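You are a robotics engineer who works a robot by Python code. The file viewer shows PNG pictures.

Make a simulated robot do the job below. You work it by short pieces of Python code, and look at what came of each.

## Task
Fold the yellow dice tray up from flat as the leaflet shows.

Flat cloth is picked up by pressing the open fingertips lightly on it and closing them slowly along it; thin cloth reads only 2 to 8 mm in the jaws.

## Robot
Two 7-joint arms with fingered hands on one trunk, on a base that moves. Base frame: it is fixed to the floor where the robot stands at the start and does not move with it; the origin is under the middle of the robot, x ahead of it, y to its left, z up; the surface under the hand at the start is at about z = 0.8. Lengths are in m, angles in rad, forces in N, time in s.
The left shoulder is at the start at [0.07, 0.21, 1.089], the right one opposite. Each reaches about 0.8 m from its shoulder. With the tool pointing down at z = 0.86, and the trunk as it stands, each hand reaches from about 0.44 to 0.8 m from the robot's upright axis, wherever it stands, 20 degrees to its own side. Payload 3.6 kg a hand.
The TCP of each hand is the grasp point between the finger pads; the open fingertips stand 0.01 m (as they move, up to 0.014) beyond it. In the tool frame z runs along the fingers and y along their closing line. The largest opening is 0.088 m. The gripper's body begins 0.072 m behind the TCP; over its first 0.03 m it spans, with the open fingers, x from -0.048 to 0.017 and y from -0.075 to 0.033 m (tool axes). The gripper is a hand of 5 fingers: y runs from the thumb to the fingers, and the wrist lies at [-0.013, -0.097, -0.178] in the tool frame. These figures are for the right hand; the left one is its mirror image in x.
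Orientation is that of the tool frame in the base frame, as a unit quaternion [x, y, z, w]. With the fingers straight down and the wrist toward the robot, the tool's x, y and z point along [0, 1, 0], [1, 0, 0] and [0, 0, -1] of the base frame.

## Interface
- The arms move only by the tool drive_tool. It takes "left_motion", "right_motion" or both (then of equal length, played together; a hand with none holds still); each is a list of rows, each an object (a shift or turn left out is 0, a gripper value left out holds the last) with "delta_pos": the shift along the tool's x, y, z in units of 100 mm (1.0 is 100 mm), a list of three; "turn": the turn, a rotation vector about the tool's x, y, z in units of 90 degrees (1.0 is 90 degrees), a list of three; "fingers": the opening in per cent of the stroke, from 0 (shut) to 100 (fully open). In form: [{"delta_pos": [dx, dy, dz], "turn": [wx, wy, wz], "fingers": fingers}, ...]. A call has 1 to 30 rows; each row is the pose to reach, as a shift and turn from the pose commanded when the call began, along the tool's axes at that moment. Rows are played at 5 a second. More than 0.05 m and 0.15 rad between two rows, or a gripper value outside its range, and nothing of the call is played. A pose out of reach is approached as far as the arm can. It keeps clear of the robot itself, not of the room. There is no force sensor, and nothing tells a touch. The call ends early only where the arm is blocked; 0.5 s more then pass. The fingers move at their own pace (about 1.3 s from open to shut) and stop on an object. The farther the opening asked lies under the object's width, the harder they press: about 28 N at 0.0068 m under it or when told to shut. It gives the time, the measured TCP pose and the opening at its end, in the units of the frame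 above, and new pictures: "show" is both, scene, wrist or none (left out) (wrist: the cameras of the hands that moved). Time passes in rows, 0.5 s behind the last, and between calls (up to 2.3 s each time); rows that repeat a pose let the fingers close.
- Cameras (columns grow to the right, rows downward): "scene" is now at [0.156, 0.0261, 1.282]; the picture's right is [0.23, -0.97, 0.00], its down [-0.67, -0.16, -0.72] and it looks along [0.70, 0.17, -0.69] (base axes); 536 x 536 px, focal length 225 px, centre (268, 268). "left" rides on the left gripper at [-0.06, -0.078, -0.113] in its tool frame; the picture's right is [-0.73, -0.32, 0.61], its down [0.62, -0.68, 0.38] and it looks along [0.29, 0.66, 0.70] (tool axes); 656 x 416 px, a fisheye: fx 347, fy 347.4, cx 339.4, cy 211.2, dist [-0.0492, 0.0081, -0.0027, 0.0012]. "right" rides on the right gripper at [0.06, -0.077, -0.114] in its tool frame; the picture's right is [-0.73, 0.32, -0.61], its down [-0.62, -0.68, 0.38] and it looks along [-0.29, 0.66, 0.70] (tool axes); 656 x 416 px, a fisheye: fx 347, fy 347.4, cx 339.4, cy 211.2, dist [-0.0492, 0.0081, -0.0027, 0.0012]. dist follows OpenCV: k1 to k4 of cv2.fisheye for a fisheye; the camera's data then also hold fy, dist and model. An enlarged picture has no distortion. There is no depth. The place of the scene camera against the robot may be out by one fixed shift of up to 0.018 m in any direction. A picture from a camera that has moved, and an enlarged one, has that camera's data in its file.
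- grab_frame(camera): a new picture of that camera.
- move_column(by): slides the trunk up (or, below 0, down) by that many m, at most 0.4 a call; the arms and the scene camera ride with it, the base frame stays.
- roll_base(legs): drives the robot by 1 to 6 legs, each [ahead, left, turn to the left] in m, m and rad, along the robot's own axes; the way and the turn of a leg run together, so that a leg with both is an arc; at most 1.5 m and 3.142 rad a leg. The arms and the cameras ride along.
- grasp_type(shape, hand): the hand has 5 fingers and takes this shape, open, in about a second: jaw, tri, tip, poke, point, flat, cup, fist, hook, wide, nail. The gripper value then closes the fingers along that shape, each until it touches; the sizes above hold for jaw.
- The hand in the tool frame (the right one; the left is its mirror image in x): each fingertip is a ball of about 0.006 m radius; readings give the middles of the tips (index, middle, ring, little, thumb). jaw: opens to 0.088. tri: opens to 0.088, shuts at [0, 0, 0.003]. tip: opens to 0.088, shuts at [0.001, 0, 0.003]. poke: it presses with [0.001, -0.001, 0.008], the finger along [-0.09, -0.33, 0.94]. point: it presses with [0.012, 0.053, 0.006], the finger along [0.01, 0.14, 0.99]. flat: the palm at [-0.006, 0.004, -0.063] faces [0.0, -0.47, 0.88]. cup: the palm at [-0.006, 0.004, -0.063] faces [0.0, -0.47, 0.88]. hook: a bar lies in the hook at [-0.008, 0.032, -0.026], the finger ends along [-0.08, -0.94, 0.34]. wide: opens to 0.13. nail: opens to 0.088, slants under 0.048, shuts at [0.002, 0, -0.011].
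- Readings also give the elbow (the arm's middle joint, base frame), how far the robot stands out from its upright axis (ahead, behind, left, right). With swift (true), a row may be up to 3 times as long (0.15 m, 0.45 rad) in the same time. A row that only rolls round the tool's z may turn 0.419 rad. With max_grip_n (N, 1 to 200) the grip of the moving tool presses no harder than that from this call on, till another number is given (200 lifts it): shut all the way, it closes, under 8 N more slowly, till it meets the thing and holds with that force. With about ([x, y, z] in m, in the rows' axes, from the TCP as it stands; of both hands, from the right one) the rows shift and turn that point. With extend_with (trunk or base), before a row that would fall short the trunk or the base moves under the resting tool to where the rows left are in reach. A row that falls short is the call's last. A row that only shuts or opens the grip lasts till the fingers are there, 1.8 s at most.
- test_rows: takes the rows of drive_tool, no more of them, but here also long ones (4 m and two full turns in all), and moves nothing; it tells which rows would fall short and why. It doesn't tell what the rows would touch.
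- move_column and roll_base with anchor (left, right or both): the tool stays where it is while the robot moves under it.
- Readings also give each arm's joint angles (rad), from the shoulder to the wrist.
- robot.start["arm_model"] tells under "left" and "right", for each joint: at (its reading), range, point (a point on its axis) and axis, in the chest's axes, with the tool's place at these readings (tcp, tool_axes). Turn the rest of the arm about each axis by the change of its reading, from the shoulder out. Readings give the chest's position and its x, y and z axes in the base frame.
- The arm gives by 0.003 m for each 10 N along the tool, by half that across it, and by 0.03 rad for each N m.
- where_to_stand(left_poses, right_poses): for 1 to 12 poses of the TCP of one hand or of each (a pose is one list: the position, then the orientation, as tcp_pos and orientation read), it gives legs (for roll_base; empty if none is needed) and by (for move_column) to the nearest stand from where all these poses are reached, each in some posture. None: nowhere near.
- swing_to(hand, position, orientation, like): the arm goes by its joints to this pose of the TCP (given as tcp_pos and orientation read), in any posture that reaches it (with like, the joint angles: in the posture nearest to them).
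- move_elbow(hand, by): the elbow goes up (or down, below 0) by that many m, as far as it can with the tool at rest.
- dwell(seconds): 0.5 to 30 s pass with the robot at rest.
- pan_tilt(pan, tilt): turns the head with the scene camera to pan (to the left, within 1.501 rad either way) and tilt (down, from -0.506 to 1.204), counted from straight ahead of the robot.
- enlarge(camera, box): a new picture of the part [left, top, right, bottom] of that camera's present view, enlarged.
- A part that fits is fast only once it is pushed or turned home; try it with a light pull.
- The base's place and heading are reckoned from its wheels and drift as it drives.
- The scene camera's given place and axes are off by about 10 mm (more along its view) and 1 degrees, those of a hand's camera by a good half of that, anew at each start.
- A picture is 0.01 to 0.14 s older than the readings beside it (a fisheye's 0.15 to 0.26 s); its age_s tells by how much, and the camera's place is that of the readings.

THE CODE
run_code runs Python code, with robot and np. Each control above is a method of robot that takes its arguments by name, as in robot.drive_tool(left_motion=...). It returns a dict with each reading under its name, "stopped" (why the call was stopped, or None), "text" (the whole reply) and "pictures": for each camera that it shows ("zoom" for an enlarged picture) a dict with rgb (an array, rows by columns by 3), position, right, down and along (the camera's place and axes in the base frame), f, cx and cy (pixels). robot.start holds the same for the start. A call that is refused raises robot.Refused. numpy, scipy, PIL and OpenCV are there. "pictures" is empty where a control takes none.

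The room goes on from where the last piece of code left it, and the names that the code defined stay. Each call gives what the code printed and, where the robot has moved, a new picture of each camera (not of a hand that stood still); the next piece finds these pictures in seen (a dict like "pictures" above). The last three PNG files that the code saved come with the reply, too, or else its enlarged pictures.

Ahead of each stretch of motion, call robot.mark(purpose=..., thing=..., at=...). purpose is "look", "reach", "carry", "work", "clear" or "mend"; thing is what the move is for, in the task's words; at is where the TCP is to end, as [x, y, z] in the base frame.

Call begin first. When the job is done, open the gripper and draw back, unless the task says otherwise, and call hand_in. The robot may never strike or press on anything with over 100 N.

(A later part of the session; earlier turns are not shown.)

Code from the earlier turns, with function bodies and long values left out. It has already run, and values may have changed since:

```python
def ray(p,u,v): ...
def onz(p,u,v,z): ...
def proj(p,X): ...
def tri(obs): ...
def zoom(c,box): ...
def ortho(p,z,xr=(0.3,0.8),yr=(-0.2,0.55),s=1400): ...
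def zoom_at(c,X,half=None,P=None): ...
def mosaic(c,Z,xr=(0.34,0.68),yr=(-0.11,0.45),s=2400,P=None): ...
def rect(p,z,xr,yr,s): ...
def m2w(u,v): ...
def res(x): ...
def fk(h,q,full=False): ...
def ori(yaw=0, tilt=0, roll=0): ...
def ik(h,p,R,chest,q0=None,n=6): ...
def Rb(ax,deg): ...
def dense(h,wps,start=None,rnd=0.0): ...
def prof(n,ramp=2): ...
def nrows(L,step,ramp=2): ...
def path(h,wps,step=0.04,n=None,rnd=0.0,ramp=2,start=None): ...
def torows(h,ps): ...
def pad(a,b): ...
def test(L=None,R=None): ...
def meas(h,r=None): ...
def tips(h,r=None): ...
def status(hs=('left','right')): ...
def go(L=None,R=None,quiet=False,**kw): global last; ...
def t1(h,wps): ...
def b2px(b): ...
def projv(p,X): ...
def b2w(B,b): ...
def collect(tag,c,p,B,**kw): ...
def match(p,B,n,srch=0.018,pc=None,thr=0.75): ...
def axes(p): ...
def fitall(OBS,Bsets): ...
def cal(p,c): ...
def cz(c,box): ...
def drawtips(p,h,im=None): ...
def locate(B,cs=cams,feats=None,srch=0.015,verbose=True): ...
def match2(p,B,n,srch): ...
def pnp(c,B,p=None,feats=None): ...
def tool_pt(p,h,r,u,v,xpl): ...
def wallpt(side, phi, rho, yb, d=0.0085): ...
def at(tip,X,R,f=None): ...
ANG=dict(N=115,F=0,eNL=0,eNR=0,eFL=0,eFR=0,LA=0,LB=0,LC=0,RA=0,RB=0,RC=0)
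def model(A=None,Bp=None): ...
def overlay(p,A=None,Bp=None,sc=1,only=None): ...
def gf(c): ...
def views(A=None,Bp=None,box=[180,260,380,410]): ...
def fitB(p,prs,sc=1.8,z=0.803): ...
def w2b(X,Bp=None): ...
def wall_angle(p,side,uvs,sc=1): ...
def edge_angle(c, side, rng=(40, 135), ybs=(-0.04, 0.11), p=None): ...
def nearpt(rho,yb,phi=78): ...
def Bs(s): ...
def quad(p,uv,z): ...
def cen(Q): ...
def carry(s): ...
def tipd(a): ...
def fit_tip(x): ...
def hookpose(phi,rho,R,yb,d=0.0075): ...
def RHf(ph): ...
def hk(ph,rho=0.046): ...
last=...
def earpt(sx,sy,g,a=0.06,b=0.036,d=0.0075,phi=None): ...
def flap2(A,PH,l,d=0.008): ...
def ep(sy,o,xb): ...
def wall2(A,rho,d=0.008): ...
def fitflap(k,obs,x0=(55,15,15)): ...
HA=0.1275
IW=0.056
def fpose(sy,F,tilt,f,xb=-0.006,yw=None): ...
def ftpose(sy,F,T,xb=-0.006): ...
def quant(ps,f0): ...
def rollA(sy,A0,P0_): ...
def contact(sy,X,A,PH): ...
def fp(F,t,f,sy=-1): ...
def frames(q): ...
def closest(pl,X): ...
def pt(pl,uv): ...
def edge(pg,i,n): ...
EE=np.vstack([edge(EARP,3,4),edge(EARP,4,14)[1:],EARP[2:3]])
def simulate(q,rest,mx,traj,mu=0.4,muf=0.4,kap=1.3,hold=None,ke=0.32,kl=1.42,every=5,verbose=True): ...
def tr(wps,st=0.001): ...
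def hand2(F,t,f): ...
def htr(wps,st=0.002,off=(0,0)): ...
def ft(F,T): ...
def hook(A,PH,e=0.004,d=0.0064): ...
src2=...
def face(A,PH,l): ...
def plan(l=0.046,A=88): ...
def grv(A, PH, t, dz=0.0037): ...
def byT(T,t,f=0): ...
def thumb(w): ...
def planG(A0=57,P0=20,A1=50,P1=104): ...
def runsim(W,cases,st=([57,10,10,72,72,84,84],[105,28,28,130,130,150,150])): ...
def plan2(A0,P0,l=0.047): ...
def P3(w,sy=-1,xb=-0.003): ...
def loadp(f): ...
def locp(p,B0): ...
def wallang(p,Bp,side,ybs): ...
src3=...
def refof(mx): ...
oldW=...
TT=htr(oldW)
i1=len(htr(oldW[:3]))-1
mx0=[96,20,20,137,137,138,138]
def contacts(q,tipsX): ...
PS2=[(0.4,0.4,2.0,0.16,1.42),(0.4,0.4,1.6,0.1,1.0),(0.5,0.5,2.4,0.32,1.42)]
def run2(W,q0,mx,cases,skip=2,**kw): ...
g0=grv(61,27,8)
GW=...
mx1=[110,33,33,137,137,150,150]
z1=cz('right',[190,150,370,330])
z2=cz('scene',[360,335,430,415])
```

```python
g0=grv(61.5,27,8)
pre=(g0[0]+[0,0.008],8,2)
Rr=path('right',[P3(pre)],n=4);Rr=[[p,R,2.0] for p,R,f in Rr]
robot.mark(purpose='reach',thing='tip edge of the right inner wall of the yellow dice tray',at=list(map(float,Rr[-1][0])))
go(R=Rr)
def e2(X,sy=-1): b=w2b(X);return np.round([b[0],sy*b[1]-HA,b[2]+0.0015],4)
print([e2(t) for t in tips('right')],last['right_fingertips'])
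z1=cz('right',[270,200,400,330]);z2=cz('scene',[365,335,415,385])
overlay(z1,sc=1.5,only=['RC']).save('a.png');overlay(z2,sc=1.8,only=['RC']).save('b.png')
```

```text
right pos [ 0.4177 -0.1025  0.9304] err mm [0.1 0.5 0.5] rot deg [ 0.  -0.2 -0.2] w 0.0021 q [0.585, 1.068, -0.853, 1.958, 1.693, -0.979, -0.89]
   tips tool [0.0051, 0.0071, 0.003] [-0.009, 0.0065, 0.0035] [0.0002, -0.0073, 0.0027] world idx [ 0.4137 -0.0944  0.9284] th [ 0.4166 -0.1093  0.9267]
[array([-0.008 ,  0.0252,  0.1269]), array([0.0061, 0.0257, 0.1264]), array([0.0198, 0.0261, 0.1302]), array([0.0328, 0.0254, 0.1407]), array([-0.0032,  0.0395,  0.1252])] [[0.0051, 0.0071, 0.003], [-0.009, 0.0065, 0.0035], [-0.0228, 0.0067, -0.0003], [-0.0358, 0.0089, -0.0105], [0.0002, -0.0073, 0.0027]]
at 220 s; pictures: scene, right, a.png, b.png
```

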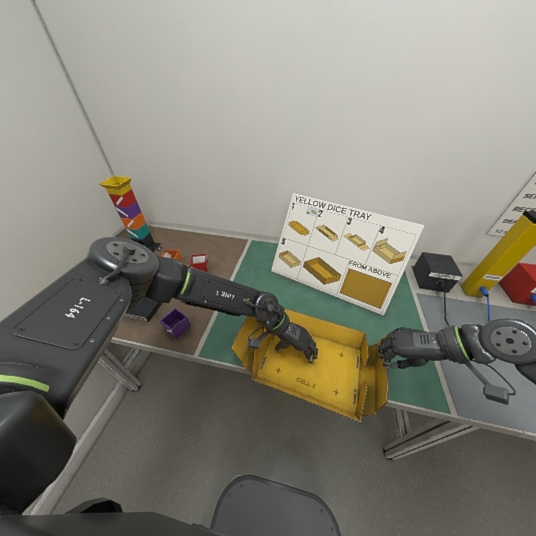

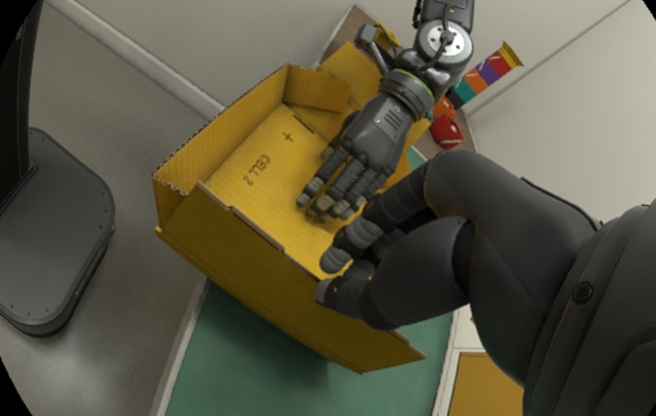

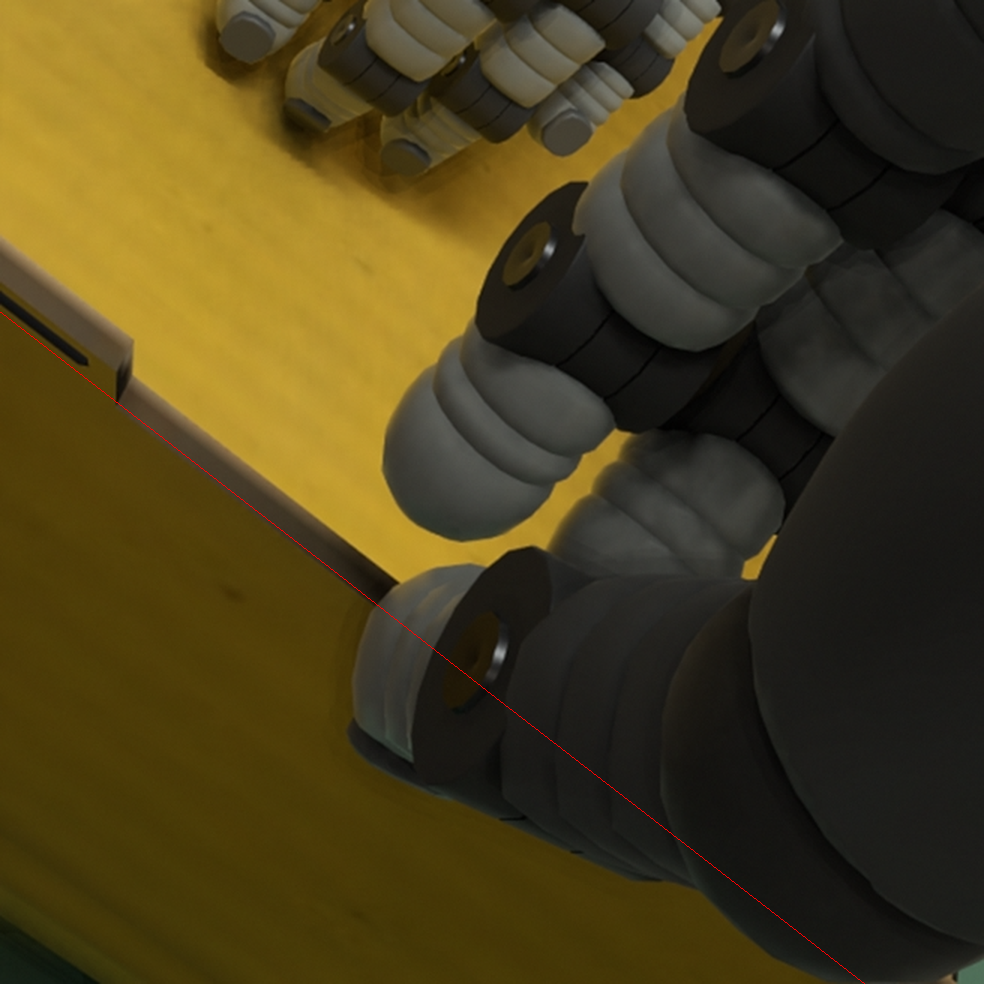

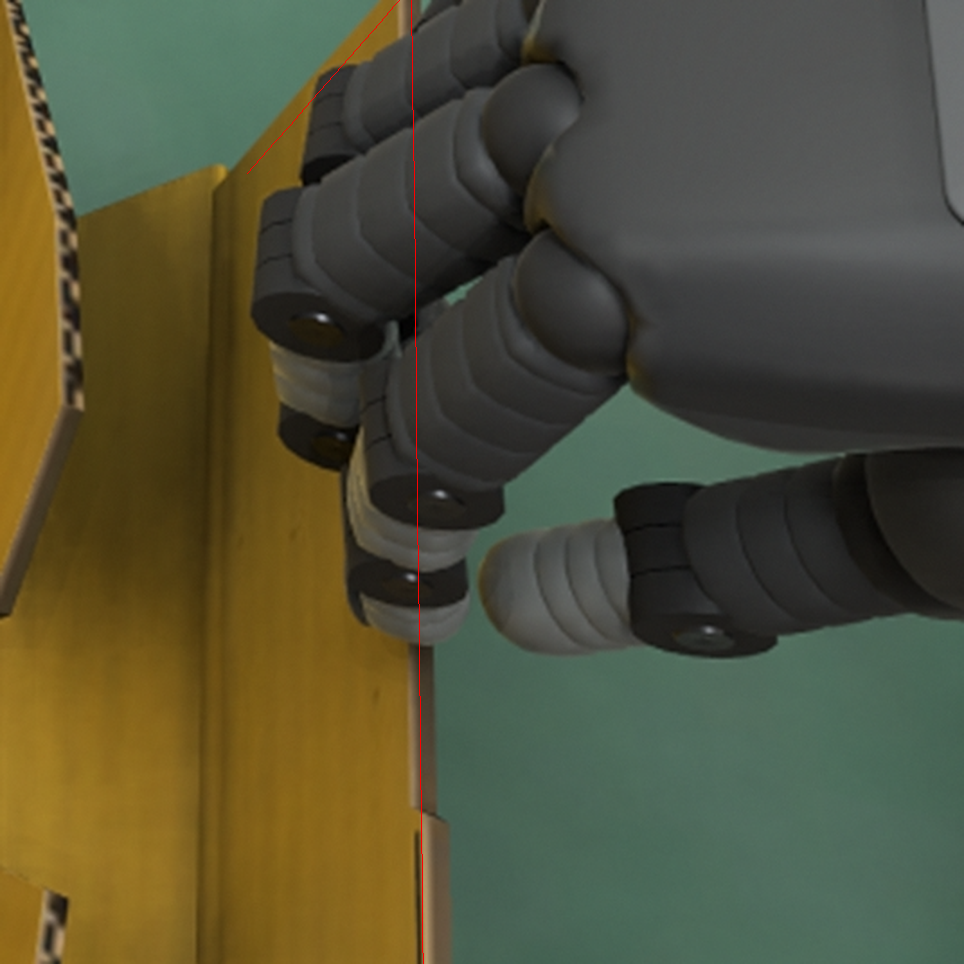

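```python
DO=np.array([-0.0012,0.0])
def G3(A,PH,t,sy=-1,do=None):
    F,t,_=grv(A,PH,t,0.003);p,R,f=fpose(sy,F+(DO if do is None else do),t,0,-0.003);return (p,R,2.0)
w=[G3(61.5,27,8),G3(63,40,7),G3(65,56,5)]
Rr=path('right',w,step=0.008,rnd=0.002);print(len(Rr))
robot.mark(purpose='work',thing='right inner wall of the yellow dice tray: bend it over at the rim creases',at=list(map(float,Rr[-1][0])))
go(R=Rr)
print([e2(t) for t in tips('right')])
ANG.update(RA=65.5,RB=28,RC=28)
z1=cz('right',[230,160,410,340]);z2=cz('scene',[340,325,420,415])
overlay(z1,sc=1.5,only=['RA','RC']).save('a.png');overlay(z2,sc=1.8,only=['RA','RC']).save('b.png')
```

```text
8
right pos [ 0.4227 -0.0646  0.9143] err mm [-0.1  0.8 -0.9] rot deg [ 0.2 -0.1  0.1] w 0.0019 q [0.641, 0.941, -0.927, 1.946, 1.517, -1.011, -0.74]
   tips tool [0.0051, 0.0071, 0.003] [-0.009, 0.0065, 0.0035] [0.0007, -0.0083, 0.0022] world idx [ 0.4186 -0.0566  0.9119] th [ 0.4209 -0.0725  0.9114]
[array([-0.0083, -0.0129,  0.1104]), array([ 0.0058, -0.0124,  0.1099]), array([ 0.0193, -0.0135,  0.1127]), array([ 0.0325, -0.0136,  0.1241]), array([-0.0039,  0.0025,  0.1099])]
at 222 s; pictures: scene, right, a.png, b.png
```

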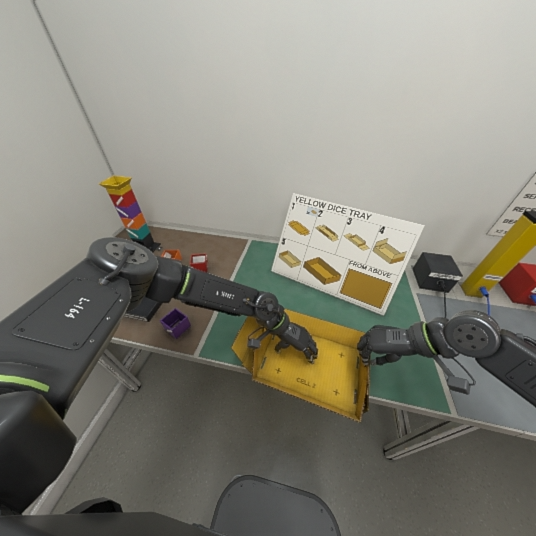

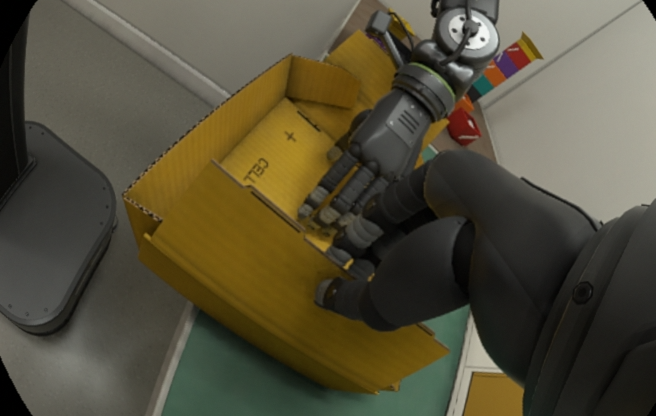

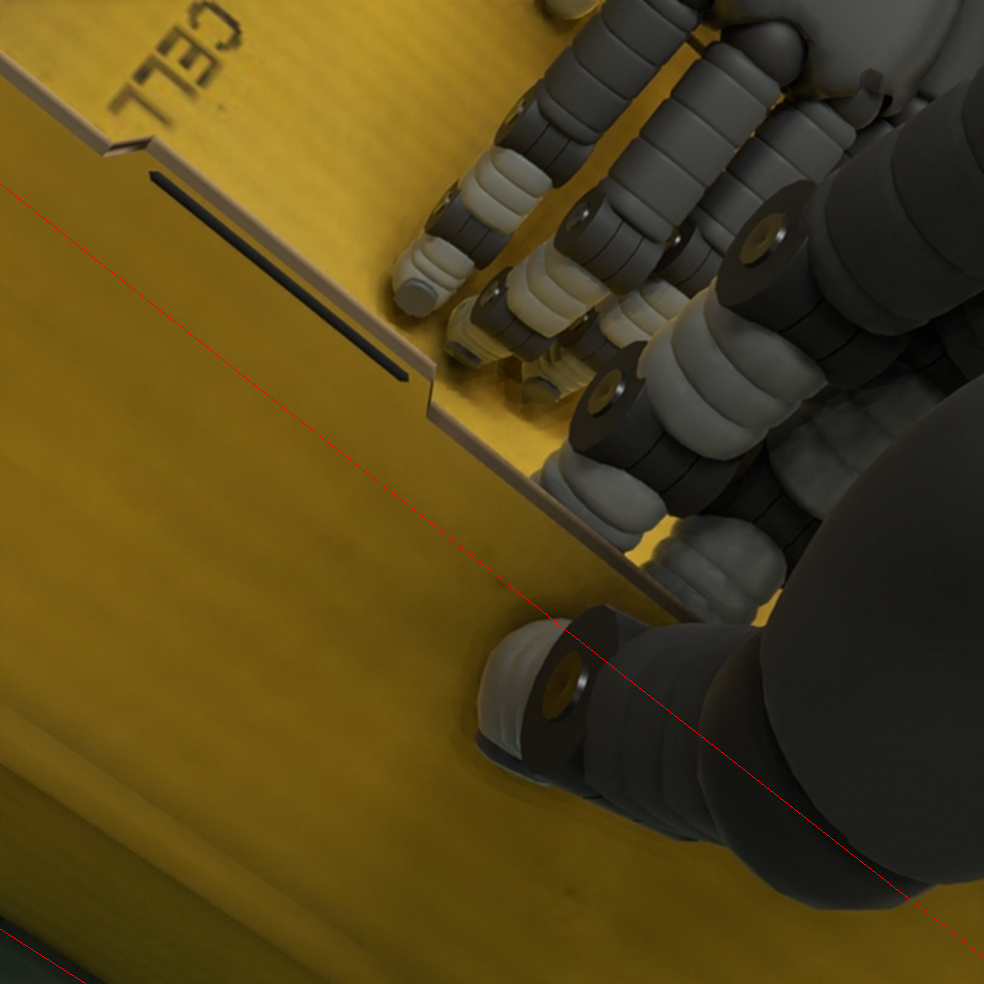

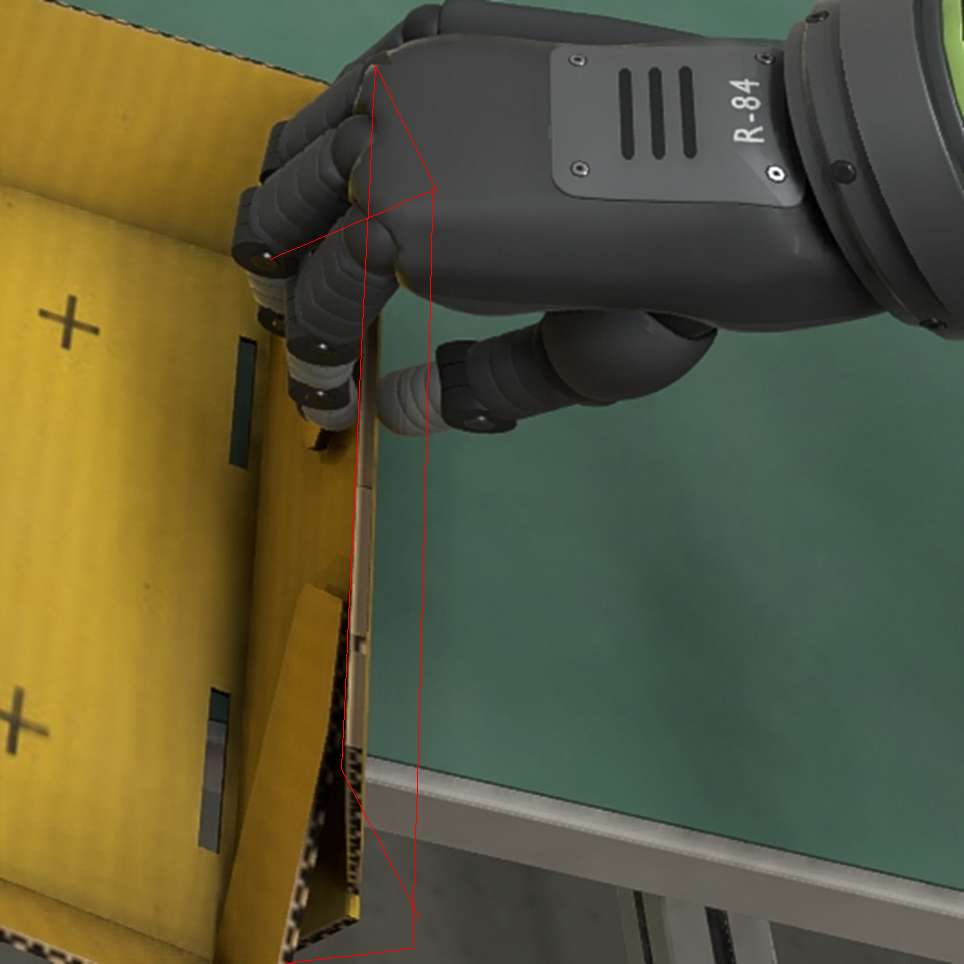

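```python
pr=gf('right');ps=cz('scene',[340,325,420,415])
obs=[(pr,1,'C',1,(213,159)),(pr,1,'C',2,(448,350)),(ps,1.8,'C',1,(346,747)),(ps,1.8,'A',1,(350,915)),(pr,1,'A',1,(146,233))]
fitflap('R',obs,(78,15,15))
print(contact(-1,tips('right')[4],ANG['RA'],ANG['RB']+ANG['RC']))
from scipy.optimize import brentq
def wg(A,PH,rho,f):
    # thumb on the outer face, finger pads on the tip edge; rho = angle of the closing line past the panel
    t=180-(A+PH)-rho;E=flap2(A,PH,IW-0.001,0)
    def g(l): return np.linalg.norm(hand2(*byT(face(A,PH,l),t,f))[:-1,1:]-E,axis=1).min()-0.0075
    ls=np.arange(0.06,0.01,-0.0002);l=next(x for x in ls if g(x)<0)
    return byT(face(A,PH,l),t,f),l
for f in (8,14):
  print([ (A,PH,rho,round(wg(A,PH,rho,f)[1],4),wg(A,PH,rho,f)[0][1]) for A,PH,rho in [(78,31,35),(76,45,32),(72,62,28),(70,82,24),(74,95,20),(79,100,18)]])
WW=[wg(A,PH,rho,10)[0] for A,PH,rho in [(78,31,33),(76,45,30),(72,62,27),(70,82,24),(74,95,21),(79,100,18)]]
WW+=[byT(face(84,115,0.041),-17,10),byT(face(85,132,0.040),-17,10)]
run2(WW,[78,16,15,64,64,88,88],mx1,[PS2[0],PS2[1]],skip=0)
```

```text
[79.  14.5 15.2] [-0.1 -3.8 -2.1  0.1 -1.   0.2  0.2 -0.1  0.8 -3.  -1.6]
(np.float64(0.04596856459746722), np.float64(0.00661039801934981))
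[(78, 31, 35, np.float64(0.045), 36), (76, 45, 32, np.float64(0.0448), 27), (72, 62, 28, np.float64(0.0446), 18), (70, 82, 24, np.float64(0.0442), 4), (74, 95, 20, np.float64(0.0436), -9), (79, 100, 18, np.float64(0.0432), -17)]
[(78, 31, 35, np.float64(0.0376), 36), (76, 45, 32, np.float64(0.0382), 27), (72, 62, 28, np.float64(0.0388), 18), (70, 82, 24, np.float64(0.0388), 4), (74, 95, 20, np.float64(0.0386), -9), (79, 100, 18, np.float64(0.0384), -17)]
  (0.4, 0.4, 2.0, 0.16, 1.42)
     4 [75. 24. 23. 64. 64. 85. 85.] [(0, 0.056), (24, 0.043)] {'fC': 6.2, 'tC': 4.9}
     9 [71. 32. 31. 65. 65. 84. 84.] [(0, 0.056), (24, 0.044)] {'fC': 3.6, 'tC': 2.2}
     16 [69. 43. 40. 67. 67. 88. 88.] [(0, 0.056), (24, 0.043)] {'fC': 3.0, 'tC': 2.6}
     23 [ 73.  48.  47.  73.  73. 101. 101.] [(0, 0.056), (24, 0.043)] {'e0C': 1.3, 'e1C': 1.3, 'fC': 3.2, 'tC': 3.5}
     27 [ 78.  51.  50.  78.  78. 108. 108.] [(0, 0.056), (24, 0.043)] {'e0C': 1.8, 'e1C': 1.8, 'fC': 3.2, 'tC': 3.9}
     34 [ 85.  59.  55.  89.  89. 112. 112.] [(24, 0.04)] {'e0C': 1.6, 'e1C': 1.6, 'tC': 5.7}
     40 [87. 71. 61. 82. 82. 89. 89.] [(24, 0.038)] {'tC': 4.1}
  (0.4, 0.4, 1.6, 0.1, 1.0)
     4 [75. 24. 22. 64. 64. 85. 85.] [(0, 0.056), (24, 0.043)] {'fC': 5.7, 'tC': 4.8}
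     9 [71. 32. 31. 65. 65. 84. 84.] [(0, 0.056), (24, 0.044)] {'fC': 2.8, 'tC': 1.7}
     16 [69. 43. 40. 67. 67. 88. 88.] [(0, 0.056), (24, 0.043)] {'fC': 2.2, 'tC': 2.0}
     23 [ 73.  49.  47.  73.  73. 101. 101.] [(0, 0.056), (24, 0.043)] {'e0C': 0.9, 'e1C': 0.9, 'fC': 2.3, 'tC': 2.7}
     27 [ 78.  51.  49.  78.  78. 109. 109.] [(0, 0.056), (24, 0.043)] {'e0C': 1.3, 'e1C': 1.3, 'fC': 2.3, 'tC': 3.0}
     34 [ 85.  60.  54.  90.  90. 113. 113.] [(24, 0.04)] {'e0C': 1.2, 'e1C': 1.2, 'tC': 4.5}
     40 [87. 71. 60. 82. 82. 89. 89.] [(24, 0.038)] {'tC': 3.2}
at 224 s; pictures: 433_zoom.png
```

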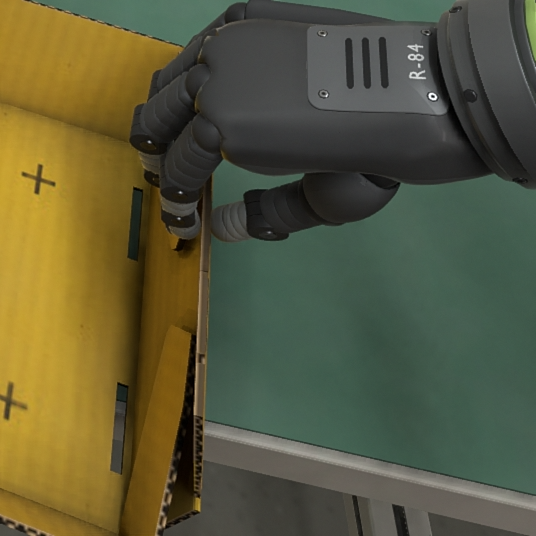

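```python
def W3(A,PH,rho,f=8,sy=-1):
    (F,t,f),l=wg(A,PH,rho,f);return fpose(sy,F,t,f,-0.003)
T0=face(79,30,0.046)
w=[P3(byT(T0+[-0.001,0],12,8)),W3(79,30,37),W3(76,45,32),W3(72,66,27)]
Rr=path('right',w,step=0.018,rnd=0.003);Rr=[[p,R,8.0] for p,R,f in Rr];print(len(Rr))
t=test(R=Rr)
if 'short' not in t['text']:
    robot.mark(purpose='work',thing='right inner wall of the yellow dice tray: bend it over at the rim creases',at=list(map(float,Rr[-1][0])))
    go(R=Rr)
    print([e2(t) for t in tips('right')])
    ANG.update(RA=72,RB=33,RC=33,eNR=87,eFR=87)
    z1=cz('right',[130,130,410,370]);z2=cz('scene',[320,320,420,425])
    overlay(z1,sc=1.5,only=['RA','RC']).save('a.png');overlay(z2,sc=1.8,only=['RA','RC','N','F','eNR']).save('b.png')
```

```text
18
every row is in reach
right fingertips at the last pose, as now bent (base frame): [[0.421, -0.041, 0.902], [0.434, -0.044, 0.903], [0.448, -0.046, 0.906], [0.461, -0.049, 0.916], [0.423, -0.057, 0.899]]
right pos [ 0.4247 -0.0496  0.9057] err mm [-0.2  0.7  1.2] rot deg [ 0.1 -0.3  0.1] w 0.0074 q [0.559, 0.935, -0.902, 1.892, 1.684, -0.871, -0.937]
   tips tool [0.0048, 0.0097, 0.003] [-0.0092, 0.0102, 0.0032] [-0.0001, -0.0101, 0.0029] world idx [ 0.4213 -0.0389  0.9053] th [ 0.4236 -0.0585  0.9003]
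[array([-0.0081, -0.0309,  0.1038]), array([ 0.0059, -0.0314,  0.1038]), array([ 0.0195, -0.0323,  0.1065]), array([ 0.0326, -0.029 ,  0.1168]), array([-0.0032, -0.0117,  0.0988])]
at 230 s; pictures: scene, right, a.png, b.png
```

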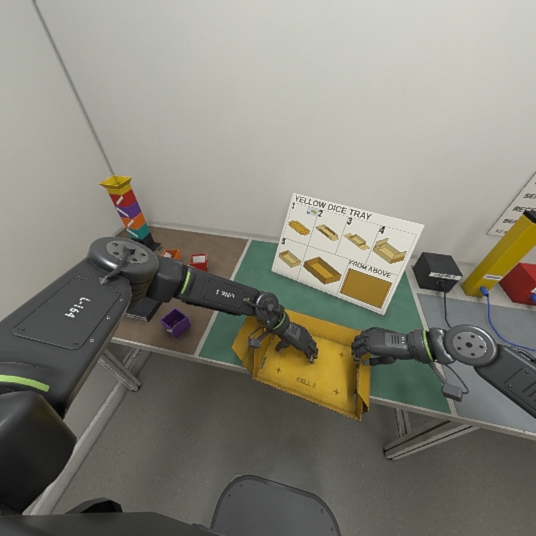

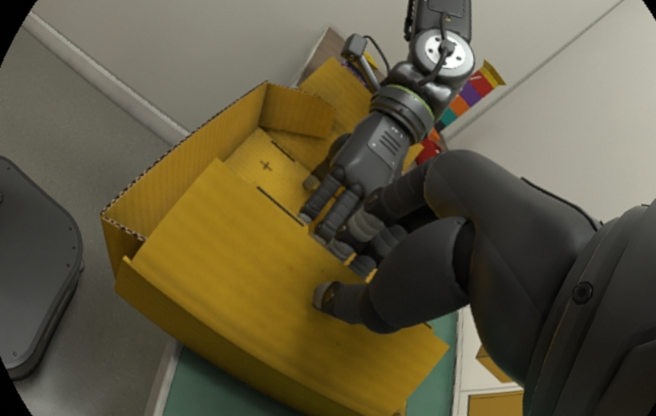

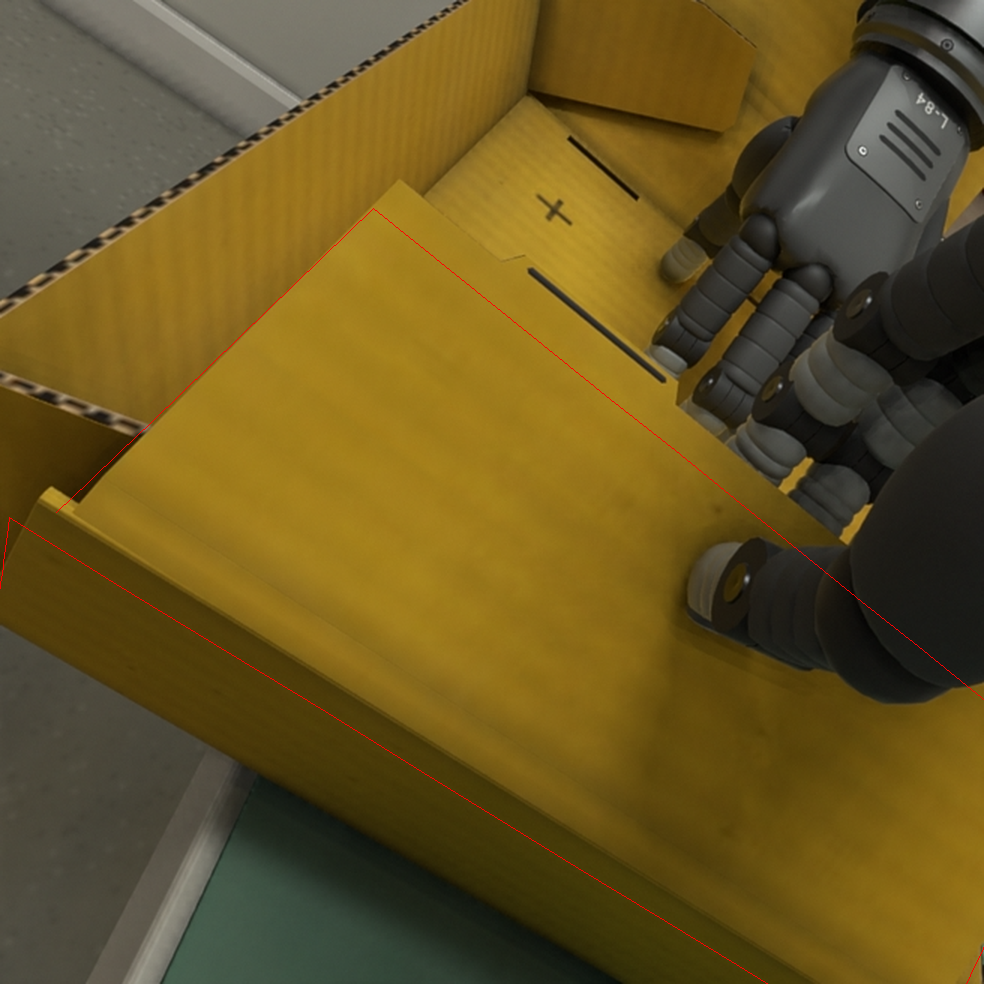

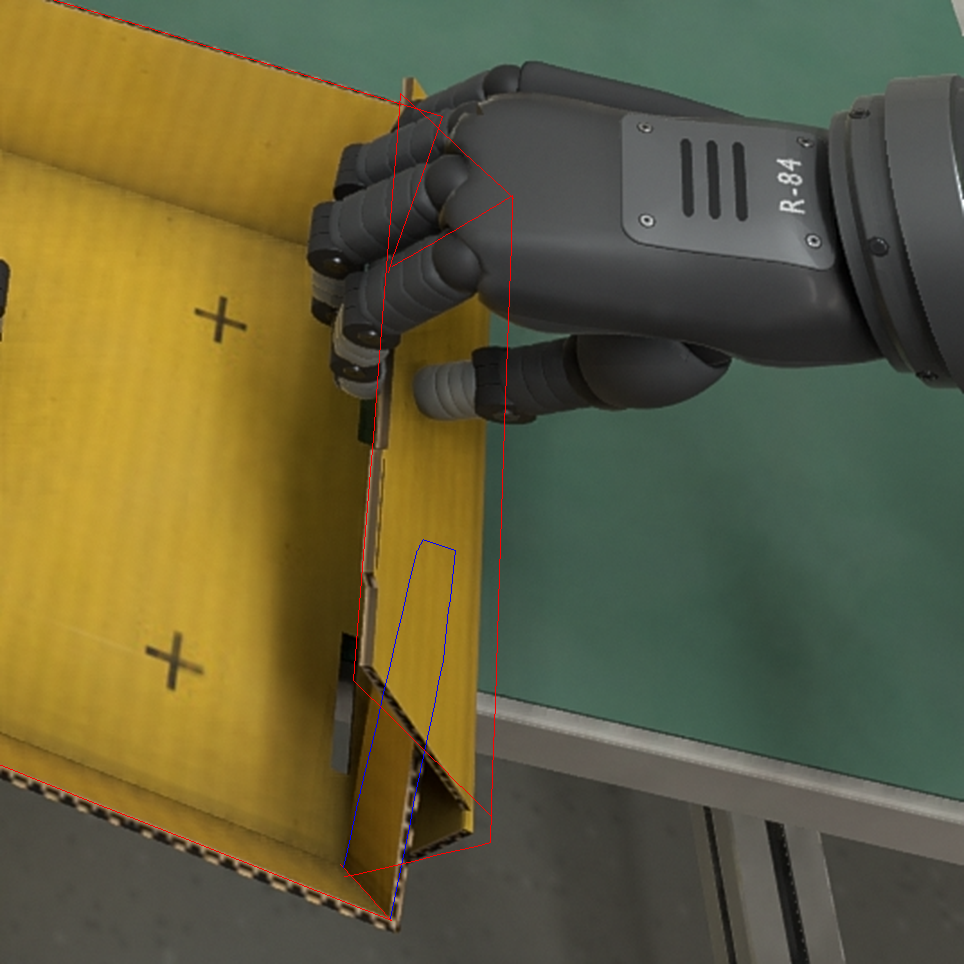

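```python
obs=[(z1,1.5,'C',1,(400,180)),(z2,1.8,'C',1,(360,666)),(z2,1.8,'A',1,(463,830)),(z1,1.5,'A',1,(48,492)),(z2,1.8,'C',2,(404,82))]
fitflap('R',obs,(76,28,28))
A_,P_=ANG['RA'],ANG['RB']+ANG['RC']
print([np.round(contact(-1,t,A_,P_),4) for t in tips('right')])
```

```text
[77.8 26.  26.9] [-0.1 -1.2 -1.3 -1.   1.8  1.9  0.5 -0.5 -6.7  0.5 -1.2]
[array([ 0.0577, -0.0056]), array([ 0.058, -0.006]), array([ 0.0606, -0.0049]), array([0.0663, 0.0043]), array([0.0414, 0.0056])]
at 230 s; pictures: none, as the robot has not moved
```

```python
w=[W3(69,80,25),W3(70,94,22)]
Rr=path('right',w,step=0.018,rnd=0.004);Rr=[[p,R,8.0] for p,R,f in Rr];print(len(Rr))
t=test(R=Rr)
if 'short' not in t['text']:
    robot.mark(purpose='work',thing='right inner wall of the yellow dice tray: bend it over the ears',at=list(map(float,Rr[-1][0])))
    go(R=Rr)
    print([e2(t) for t in tips('right')])
    ANG.update(RA=73,RB=44,RC=44,eNR=98,eFR=98,N=70,F=70)
    z1=cz('right',[70,110,410,400]);z2=cz('scene',[310,320,410,425]);z3=cz('left',[130,0,400,170])
    overlay(z1,sc=1.5,only=['RA','RC']).save('a.png');overlay(z2,sc=1.8,only=['RA','RC','N','F','eNR']).save('b.png');overlay(z3,sc=1.8,only=['RC','eNR','eFR']).save('c.png')
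```

```text
9
every row is in reach
right fingertips at the last pose, as now bent (base frame): [[0.422, -0.028, 0.878], [0.436, -0.03, 0.879], [0.45, -0.031, 0.882], [0.464, -0.029, 0.892], [0.425, -0.048, 0.882]]
right pos [ 0.4258 -0.0377  0.8867] err mm [-0.8  0.1  2.9] rot deg [-0.3  0.1 -0. ] w 0.0081 q [0.775, 0.792, -1.105, 1.902, 1.278, -1.127, -0.517]
   tips tool [0.0046, 0.0092, 0.0035] [-0.0088, 0.0091, 0.0029] [-0.0004, -0.0116, 0.0035] world idx [ 0.4225 -0.0284  0.8822] th [ 0.4246 -0.0496  0.8845]
[array([-0.0084, -0.0414,  0.0807]), array([ 0.005 , -0.0414,  0.0813]), array([ 0.0191, -0.0426,  0.0831]), array([ 0.0322, -0.0449,  0.0938]), array([-0.0035, -0.0207,  0.083 ])]
at 235 s; pictures: scene, right, a.png, b.png, c.png
```

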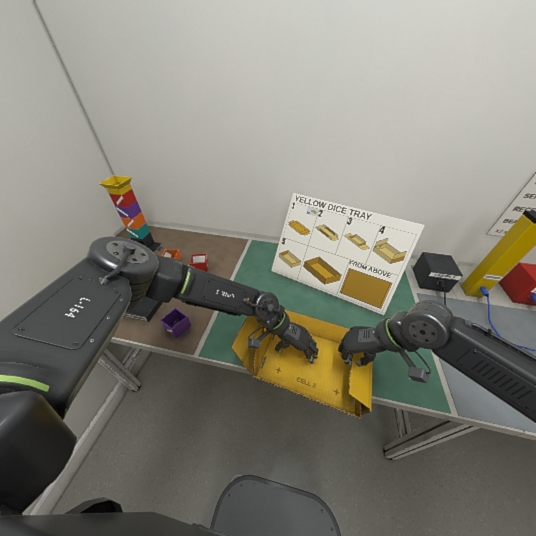

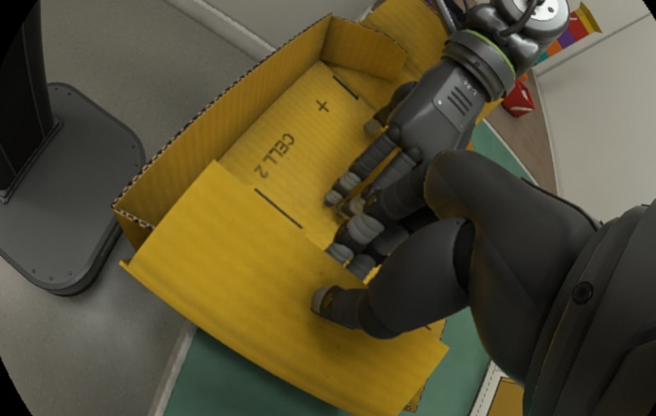

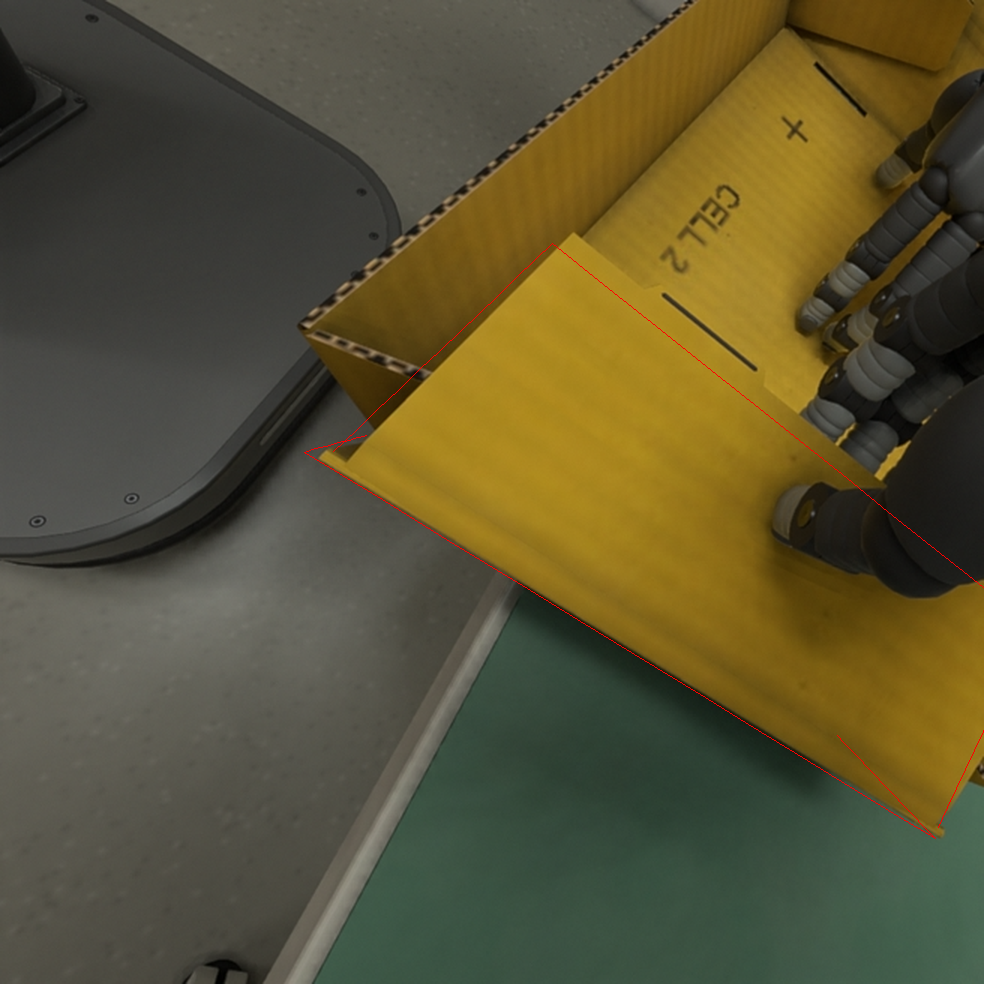

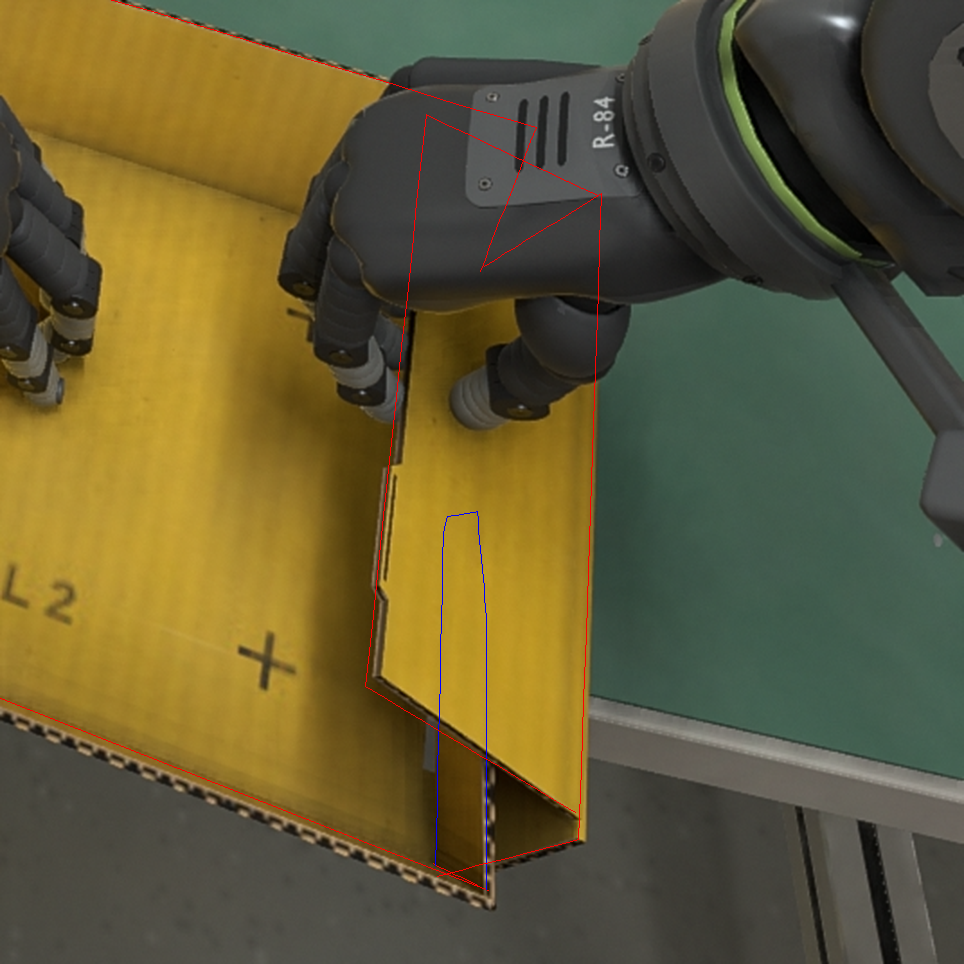

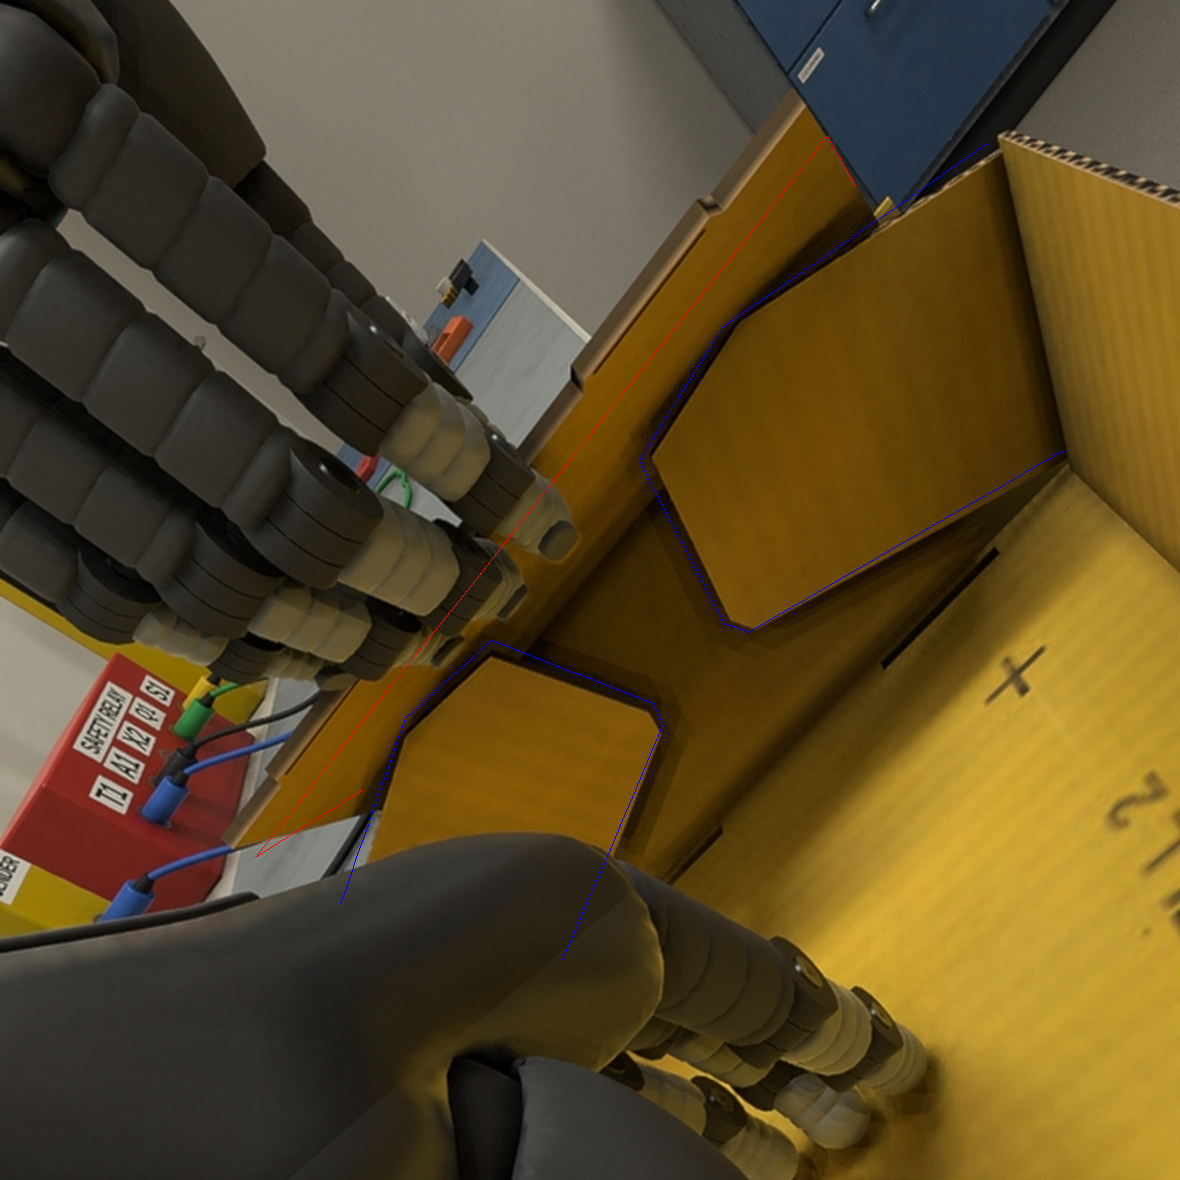

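```python
print([np.round(j['range'],2) for j in robot.start['arm_model']['right']['joints']] if 'joints' in robot.start['arm_model']['right'] else robot.start['arm_model']['right'])
w=[W3(71,105,16),W3(75,112,11)]
Rr=path('right',w,step=0.012,rnd=0.004);Rr=[[p,R,8.0] for p,R,f in Rr];print(len(Rr))
t=test(R=Rr)
def look3(A,PH,g,ph):
    global z1,z2,z3
    ANG.update(RA=A,RB=PH/2,RC=PH/2,eNR=g,eFR=g,N=ph,F=ph)
    z1=cz('right',[70,110,410,400]);z2=cz('scene',[310,320,410,425]);z3=cz('left',[130,0,400,170])
    overlay(z1,sc=1.5,only=['RA','RC']).save('a.png');overlay(z2,sc=1.8,only=['RA','RC','N','F','eNR']).save('b.png');overlay(z3,sc=1.8,only=['RC','eNR','eFR']).save('c.png')
if 'short' not in t['text']:
    robot.mark(purpose='work',thing='right inner wall of the yellow dice tray: bend it over the ears',at=list(map(float,Rr[-1][0])))
    go(R=Rr)
    print([e2(t) for t in tips('right')])
    look3(78,100,106,79)
```

```text
{'at': [2.19475, 0.47316, -1.76191, 2.12616, 1.44548, -1.4111, 1.66766], 'range': [[-1.15192, 2.96706], [-0.40143, 2.56563], [-2.56563, 2.56563], [0.03491, 2.51327], [-2.86234, 2.86234], [-1.41372, 1.41372], [-3.00197, 3.00197]], 'point': [[0.068, -0.1437, 0.0001], [0.068, -0.2116, 0.0], [0.1343, -0.2536, 0.0479], [0.3031, -0.3262, 0.163], [0.3303, -0.2325, 0.1606], [0.3347, -0.0378, 0.1246], [0.3679, -0.0377, 0.0808]], 'axis': [[0.0, -1.0, -0.0012], [0.5858, 0.001, -0.8105], [0.7214, -0.4564, 0.5208], [-0.5049, 0.1681, 0.8467], [0.0224, 0.9831, -0.1819], [0.793, 0.0933, 0.6021], [0.6047, 0.0007, -0.7965]], 'slides': [False, False, False, False, False, False, False], 'tcp': [0.4322, -0.0249, -0.0529], 'tool_axes': [[0.0022, 1.0, 0.0026], [1.0, -0.0022, 0.0036], [0.0036, 0.0026, -1.0]]}
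8
every row is in reach
right fingertips at the last pose, as now bent (base frame): [[0.424, -0.019, 0.859], [0.438, -0.021, 0.859], [0.451, -0.023, 0.861], [0.465, -0.019, 0.871], [0.426, -0.04, 0.865]]
right pos [ 0.4276 -0.0253  0.869 ] err mm [-0.2  3.9  3.6] rot deg [-0.3 -0.   0.1] w 0.0072 q [0.927, 0.675, -1.306, 1.833, 1.168, -1.236, -0.36]
   tips tool [0.0058, 0.0106, 0.0029] [-0.0093, 0.01, 0.0044] [-0.0003, -0.0133, 0.0026] world idx [ 0.4231 -0.0155  0.8629] th [ 0.4261 -0.0387  0.8707]
[array([-0.0096, -0.0543,  0.0614]), array([ 0.0055, -0.0533,  0.0602]), array([ 0.0202, -0.0536,  0.0649]), array([ 0.0322, -0.059 ,  0.0734]), array([-0.0034, -0.0318,  0.0692])]
at 239 s; pictures: scene, right, a.png, b.png, c.png
```

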